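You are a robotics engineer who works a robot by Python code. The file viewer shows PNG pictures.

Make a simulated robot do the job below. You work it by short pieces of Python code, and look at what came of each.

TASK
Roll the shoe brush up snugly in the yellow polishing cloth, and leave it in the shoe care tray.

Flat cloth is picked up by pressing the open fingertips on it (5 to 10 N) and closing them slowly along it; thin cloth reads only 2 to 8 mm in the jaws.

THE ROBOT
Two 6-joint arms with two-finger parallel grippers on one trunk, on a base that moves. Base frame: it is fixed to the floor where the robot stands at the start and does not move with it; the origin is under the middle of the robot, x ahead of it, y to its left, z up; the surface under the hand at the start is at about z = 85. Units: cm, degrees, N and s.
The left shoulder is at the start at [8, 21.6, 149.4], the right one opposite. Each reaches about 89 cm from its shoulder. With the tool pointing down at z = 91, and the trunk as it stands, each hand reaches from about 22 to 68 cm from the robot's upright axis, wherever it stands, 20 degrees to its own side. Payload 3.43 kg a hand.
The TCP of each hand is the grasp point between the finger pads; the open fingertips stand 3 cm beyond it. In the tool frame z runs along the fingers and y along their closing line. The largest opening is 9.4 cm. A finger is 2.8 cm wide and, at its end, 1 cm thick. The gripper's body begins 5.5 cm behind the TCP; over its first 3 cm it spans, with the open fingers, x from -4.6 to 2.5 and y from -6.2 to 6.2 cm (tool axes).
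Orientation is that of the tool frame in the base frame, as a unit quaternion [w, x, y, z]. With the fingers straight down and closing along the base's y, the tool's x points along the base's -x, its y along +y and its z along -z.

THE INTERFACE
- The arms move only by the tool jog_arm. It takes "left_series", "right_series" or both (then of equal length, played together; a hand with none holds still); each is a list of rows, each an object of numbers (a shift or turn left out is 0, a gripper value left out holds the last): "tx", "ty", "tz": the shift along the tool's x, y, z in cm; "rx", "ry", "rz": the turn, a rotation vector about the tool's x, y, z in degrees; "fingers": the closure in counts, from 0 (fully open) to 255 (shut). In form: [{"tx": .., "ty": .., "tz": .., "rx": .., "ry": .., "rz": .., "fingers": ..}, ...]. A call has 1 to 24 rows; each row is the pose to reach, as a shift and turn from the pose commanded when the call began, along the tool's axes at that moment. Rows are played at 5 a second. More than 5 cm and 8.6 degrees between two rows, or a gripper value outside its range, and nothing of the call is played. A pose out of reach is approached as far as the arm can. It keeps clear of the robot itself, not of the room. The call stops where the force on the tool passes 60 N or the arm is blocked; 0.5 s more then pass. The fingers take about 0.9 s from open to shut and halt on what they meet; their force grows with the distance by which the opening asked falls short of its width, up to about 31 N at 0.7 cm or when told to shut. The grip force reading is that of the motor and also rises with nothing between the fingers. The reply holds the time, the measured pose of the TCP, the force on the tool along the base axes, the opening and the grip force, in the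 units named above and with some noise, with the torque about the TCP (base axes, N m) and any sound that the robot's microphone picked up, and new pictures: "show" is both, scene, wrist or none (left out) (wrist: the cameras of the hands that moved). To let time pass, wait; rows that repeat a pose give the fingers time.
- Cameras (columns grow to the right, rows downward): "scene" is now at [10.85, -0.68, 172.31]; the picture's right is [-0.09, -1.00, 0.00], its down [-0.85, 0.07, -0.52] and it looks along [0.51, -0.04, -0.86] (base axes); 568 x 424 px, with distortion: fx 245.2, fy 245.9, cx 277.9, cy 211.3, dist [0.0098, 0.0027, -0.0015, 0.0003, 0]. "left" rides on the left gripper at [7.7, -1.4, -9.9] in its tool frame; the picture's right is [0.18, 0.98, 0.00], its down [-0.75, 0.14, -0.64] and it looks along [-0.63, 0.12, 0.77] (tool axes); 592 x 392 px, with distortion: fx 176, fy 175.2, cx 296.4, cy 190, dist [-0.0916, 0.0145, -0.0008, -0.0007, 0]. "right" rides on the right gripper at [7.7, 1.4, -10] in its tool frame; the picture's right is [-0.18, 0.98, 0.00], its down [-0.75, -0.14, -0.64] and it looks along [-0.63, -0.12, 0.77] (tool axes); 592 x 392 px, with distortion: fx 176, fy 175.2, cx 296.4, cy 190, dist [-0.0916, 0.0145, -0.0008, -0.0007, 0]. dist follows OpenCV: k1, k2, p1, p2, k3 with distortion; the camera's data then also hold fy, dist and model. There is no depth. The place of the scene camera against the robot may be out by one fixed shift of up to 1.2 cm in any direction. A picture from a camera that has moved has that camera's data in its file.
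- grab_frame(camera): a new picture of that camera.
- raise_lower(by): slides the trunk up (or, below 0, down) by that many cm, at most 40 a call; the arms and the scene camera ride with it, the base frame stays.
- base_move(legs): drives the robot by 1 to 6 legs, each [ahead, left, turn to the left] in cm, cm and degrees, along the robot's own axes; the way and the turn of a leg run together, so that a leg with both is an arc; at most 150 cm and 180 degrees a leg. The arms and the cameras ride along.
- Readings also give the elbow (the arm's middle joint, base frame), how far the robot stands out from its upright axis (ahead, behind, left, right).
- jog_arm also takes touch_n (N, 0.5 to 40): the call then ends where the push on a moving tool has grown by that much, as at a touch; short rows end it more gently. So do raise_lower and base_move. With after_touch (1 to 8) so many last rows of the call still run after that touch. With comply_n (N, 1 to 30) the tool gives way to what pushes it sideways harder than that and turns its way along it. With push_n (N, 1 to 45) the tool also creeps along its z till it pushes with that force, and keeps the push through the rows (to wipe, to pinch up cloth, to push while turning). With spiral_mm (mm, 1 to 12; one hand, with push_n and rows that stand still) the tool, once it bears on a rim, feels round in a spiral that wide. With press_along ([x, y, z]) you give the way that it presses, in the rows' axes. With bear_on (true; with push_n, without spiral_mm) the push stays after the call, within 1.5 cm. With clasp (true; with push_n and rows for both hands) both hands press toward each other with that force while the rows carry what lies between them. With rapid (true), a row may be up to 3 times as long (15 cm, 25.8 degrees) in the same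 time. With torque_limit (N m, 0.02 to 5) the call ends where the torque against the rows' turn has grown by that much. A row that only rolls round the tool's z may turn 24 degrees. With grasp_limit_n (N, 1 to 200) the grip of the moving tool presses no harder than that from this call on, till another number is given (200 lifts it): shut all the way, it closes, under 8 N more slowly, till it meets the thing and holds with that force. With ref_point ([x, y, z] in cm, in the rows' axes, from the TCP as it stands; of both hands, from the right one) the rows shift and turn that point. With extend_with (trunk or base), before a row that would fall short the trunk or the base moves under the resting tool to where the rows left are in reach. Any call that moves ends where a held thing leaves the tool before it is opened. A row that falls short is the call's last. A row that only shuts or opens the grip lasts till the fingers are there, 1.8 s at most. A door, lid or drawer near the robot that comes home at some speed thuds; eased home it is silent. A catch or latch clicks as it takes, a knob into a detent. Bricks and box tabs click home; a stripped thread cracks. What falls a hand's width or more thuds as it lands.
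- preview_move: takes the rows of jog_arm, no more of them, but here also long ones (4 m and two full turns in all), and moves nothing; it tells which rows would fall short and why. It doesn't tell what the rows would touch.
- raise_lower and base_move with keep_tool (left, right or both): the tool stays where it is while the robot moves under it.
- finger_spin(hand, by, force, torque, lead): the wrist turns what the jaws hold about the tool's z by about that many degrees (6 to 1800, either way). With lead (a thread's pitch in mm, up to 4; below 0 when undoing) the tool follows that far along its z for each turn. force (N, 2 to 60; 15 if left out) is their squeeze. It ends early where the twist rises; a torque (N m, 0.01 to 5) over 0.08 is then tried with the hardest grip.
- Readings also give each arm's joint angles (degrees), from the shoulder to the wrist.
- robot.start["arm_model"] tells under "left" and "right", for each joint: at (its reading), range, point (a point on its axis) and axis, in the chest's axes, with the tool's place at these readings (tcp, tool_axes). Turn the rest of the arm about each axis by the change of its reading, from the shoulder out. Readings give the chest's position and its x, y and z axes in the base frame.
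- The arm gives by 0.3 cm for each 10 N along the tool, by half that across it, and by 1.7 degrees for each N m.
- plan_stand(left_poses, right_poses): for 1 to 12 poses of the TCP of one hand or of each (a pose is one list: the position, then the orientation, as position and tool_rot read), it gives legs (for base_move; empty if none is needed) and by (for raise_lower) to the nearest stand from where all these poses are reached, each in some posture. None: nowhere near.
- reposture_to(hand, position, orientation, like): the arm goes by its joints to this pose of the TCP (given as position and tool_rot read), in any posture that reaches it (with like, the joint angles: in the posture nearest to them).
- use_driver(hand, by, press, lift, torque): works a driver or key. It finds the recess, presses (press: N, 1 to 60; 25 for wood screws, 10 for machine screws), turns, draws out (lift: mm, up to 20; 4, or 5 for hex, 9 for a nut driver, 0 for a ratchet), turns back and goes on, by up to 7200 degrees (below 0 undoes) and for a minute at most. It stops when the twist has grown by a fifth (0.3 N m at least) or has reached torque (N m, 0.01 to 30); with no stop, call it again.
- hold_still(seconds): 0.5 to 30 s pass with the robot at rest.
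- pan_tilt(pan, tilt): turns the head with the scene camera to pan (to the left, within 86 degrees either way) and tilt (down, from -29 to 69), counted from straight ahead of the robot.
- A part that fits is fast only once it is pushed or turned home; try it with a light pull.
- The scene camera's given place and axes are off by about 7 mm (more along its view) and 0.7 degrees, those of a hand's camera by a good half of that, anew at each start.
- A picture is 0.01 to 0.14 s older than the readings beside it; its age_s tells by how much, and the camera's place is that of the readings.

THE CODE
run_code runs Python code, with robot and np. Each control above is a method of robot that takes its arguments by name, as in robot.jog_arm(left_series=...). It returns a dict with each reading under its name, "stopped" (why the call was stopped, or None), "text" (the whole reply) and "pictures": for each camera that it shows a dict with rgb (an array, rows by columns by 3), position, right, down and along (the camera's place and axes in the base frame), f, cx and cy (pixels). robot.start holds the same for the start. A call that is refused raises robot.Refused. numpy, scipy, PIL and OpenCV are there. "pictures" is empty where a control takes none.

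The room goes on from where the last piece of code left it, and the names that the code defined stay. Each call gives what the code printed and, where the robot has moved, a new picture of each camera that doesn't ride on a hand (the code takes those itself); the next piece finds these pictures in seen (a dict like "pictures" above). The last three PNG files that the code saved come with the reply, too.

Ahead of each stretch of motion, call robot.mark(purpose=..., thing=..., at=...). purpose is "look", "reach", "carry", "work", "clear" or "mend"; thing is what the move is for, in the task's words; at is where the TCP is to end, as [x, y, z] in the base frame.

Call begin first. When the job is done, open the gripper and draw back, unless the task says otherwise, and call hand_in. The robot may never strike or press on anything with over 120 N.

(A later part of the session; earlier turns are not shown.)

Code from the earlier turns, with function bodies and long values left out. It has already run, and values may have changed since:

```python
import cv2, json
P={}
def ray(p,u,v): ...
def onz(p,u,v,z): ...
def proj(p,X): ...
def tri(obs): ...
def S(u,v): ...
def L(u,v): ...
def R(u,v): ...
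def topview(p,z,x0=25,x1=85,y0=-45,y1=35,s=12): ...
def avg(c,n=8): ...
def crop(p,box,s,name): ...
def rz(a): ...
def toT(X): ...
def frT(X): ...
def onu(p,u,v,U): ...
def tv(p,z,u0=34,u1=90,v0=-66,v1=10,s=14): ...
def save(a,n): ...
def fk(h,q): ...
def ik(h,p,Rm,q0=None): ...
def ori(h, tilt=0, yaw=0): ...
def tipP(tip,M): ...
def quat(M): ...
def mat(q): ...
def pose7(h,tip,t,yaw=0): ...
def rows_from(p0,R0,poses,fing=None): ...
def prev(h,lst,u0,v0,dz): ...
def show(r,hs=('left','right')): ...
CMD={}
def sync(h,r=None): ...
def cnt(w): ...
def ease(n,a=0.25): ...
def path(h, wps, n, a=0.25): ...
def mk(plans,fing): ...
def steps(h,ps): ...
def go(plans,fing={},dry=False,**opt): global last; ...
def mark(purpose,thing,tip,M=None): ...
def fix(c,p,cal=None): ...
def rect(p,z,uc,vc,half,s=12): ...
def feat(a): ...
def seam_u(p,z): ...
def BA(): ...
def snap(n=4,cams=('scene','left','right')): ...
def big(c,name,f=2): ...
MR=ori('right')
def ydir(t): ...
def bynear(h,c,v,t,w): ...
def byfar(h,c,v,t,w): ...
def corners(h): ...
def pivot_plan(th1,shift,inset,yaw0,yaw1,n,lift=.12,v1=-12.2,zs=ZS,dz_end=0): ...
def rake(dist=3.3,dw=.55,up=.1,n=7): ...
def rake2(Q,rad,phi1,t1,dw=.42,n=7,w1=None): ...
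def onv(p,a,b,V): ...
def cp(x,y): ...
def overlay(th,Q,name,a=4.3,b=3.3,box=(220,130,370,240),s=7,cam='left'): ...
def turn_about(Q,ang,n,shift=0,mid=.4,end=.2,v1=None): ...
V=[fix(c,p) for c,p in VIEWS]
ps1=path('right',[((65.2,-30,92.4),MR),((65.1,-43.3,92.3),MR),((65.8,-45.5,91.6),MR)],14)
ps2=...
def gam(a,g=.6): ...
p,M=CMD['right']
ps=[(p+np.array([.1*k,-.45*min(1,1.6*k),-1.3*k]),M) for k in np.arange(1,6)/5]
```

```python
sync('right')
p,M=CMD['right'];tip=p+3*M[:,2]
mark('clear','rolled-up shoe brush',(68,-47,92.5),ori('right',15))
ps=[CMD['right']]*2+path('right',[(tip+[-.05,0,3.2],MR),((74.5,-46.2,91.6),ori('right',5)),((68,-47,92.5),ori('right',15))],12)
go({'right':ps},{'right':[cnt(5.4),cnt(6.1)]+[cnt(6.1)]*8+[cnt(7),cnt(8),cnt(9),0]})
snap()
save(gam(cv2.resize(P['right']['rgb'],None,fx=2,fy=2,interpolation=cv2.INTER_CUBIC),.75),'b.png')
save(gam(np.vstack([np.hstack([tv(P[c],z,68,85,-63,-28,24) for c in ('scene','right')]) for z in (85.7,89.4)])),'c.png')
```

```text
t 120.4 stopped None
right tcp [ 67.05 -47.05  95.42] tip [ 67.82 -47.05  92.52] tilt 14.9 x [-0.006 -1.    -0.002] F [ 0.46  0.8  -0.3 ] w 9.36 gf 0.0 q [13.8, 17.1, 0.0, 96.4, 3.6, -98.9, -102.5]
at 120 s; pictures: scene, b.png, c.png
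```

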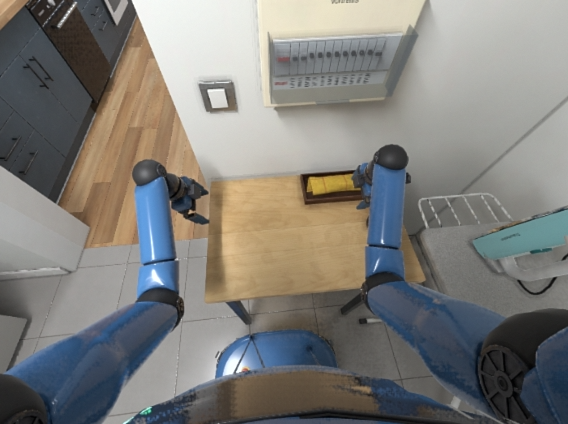

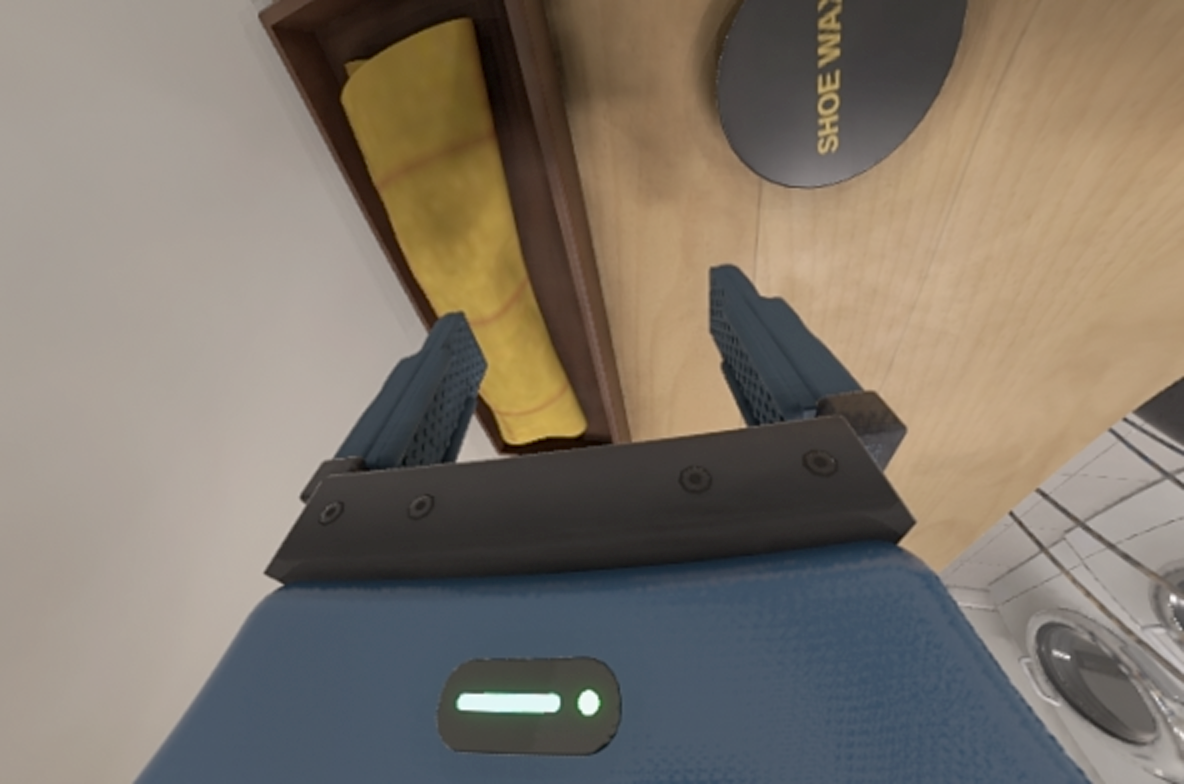

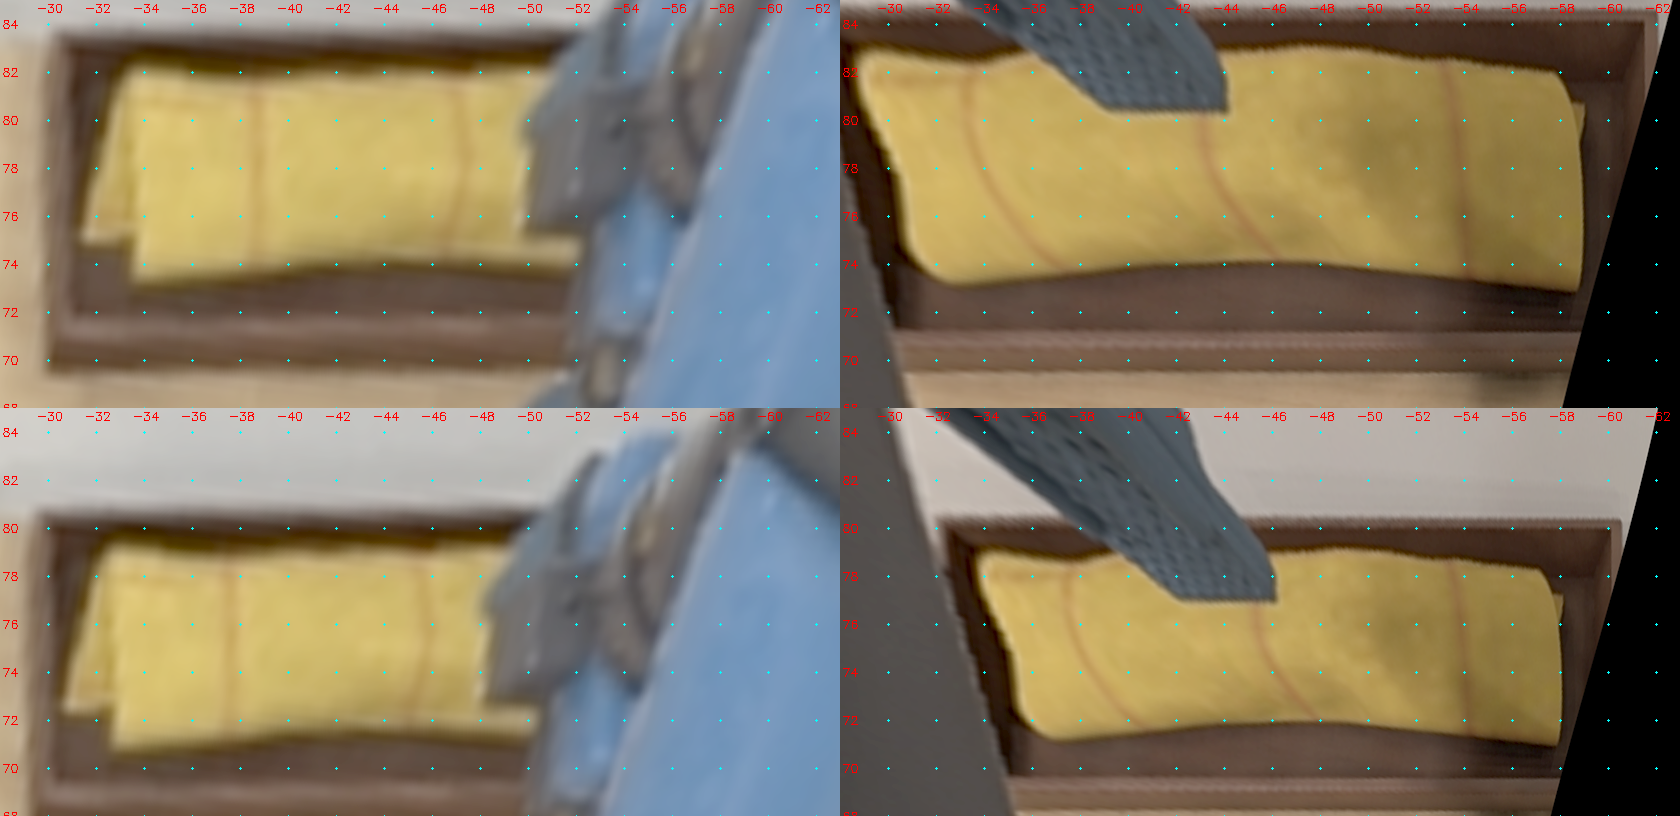

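```python
sync('right')
Mf=ori('right',25)
mark('clear','rolled-up shoe brush',(53,-48,96),Mf)
go({'right':path('right',[((53,-48,96),Mf)],9)})
snap()
crop(P['scene'],(280,150,420,260),8,'a.png')
save(gam(np.hstack([tv(p_,88.0,52,86,-64,-26,20) for p_ in (V[1],P['scene'])])),'b.png')
big('right','c.png')
```

```text
t 122.5 stopped None
right tcp [ 51.89 -47.95  98.68] tip [ 53.17 -47.95  95.97] tilt 25.2 x [ 0.003 -1.     0.001] F [-0.16 -0.16 -0.2 ] w 9.36 gf 0.1 q [25.2, -7.7, 0.0, 130.6, 10.7, -99.8, -111.3]
at 122 s; pictures: scene, a.png, b.png, c.png
```

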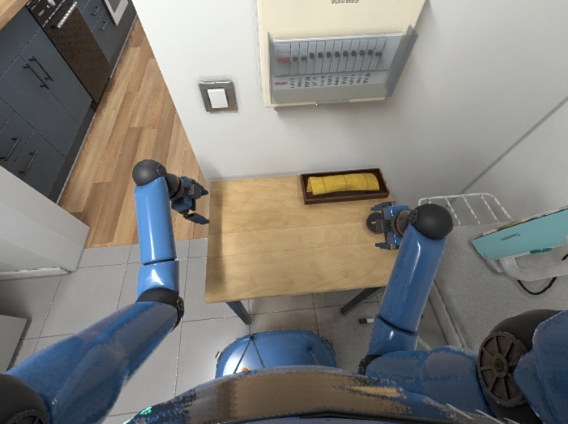

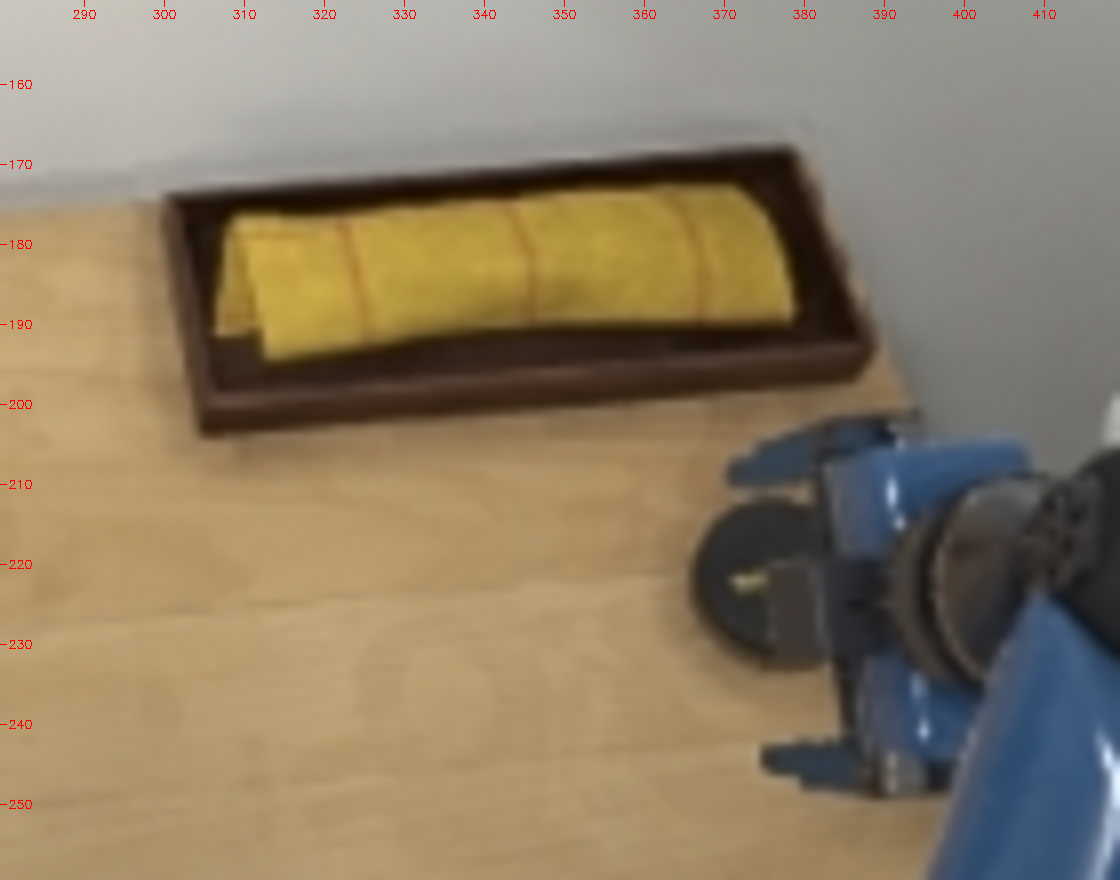

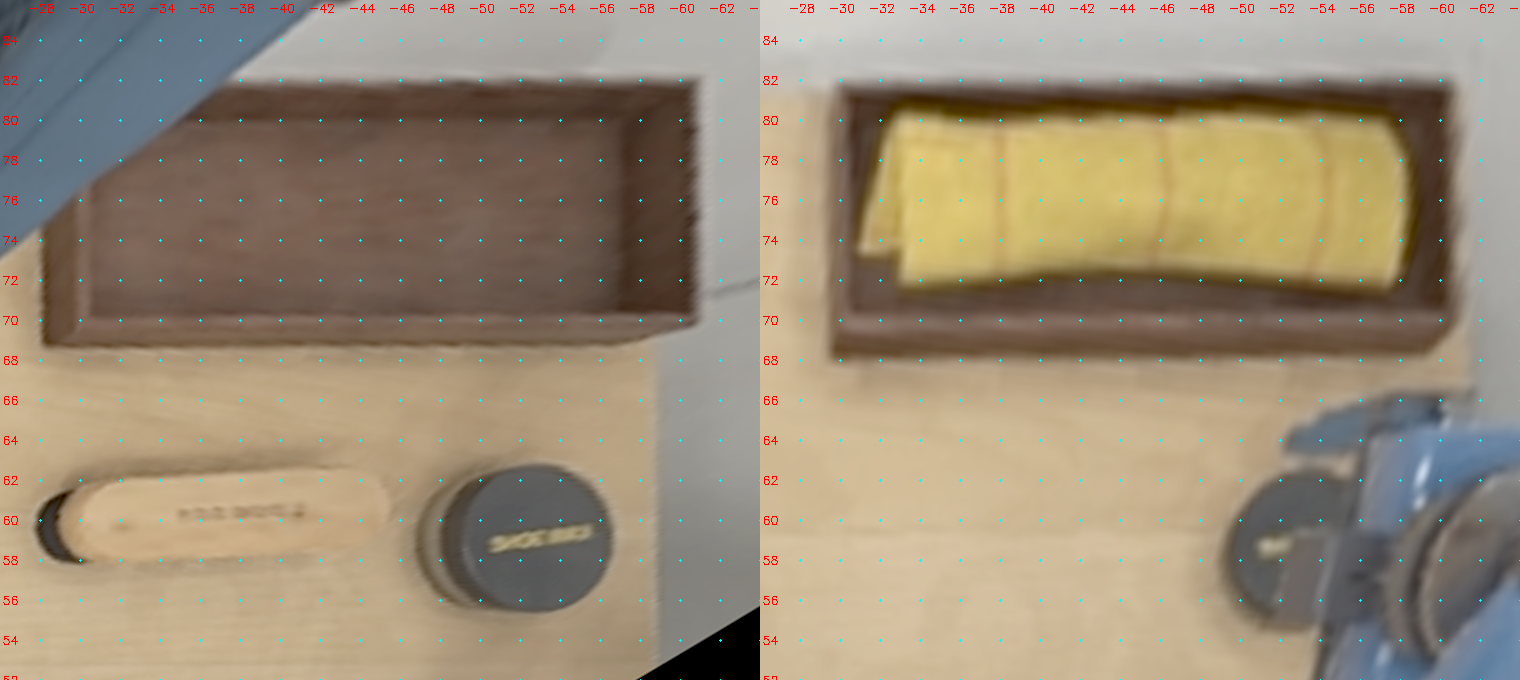

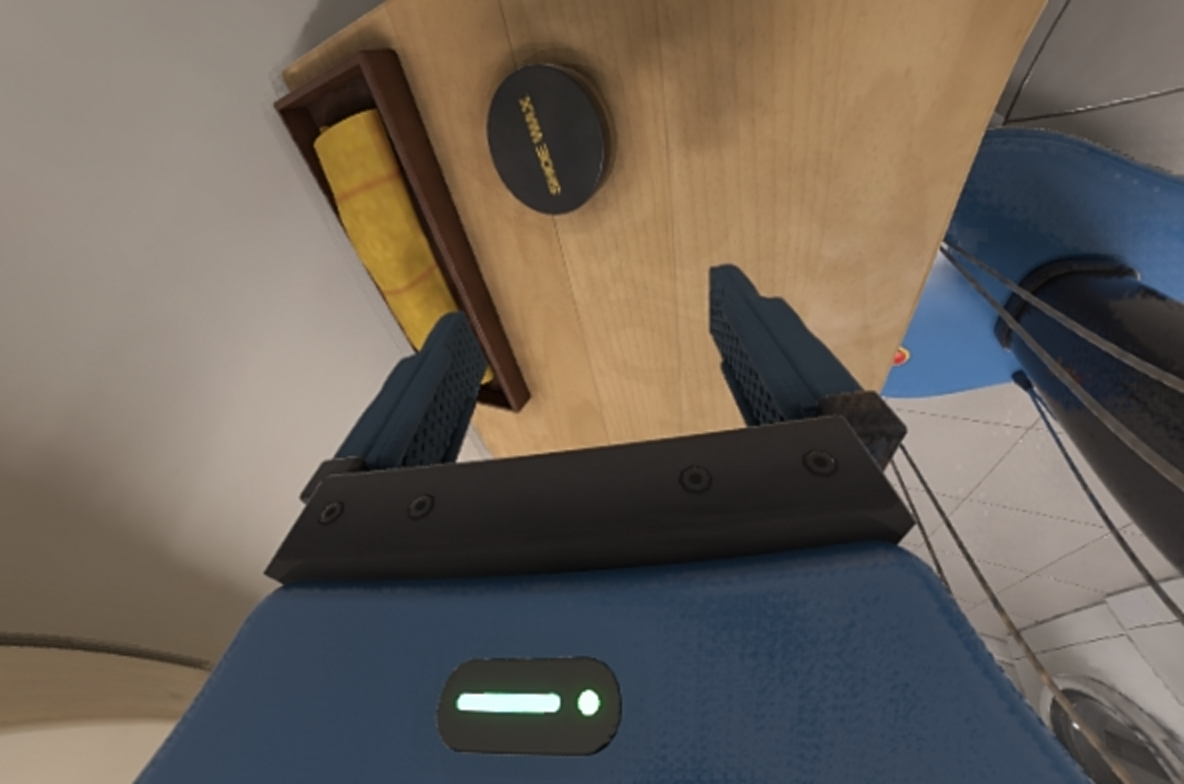

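Request:
hand_in()

```text
Handed in.
```

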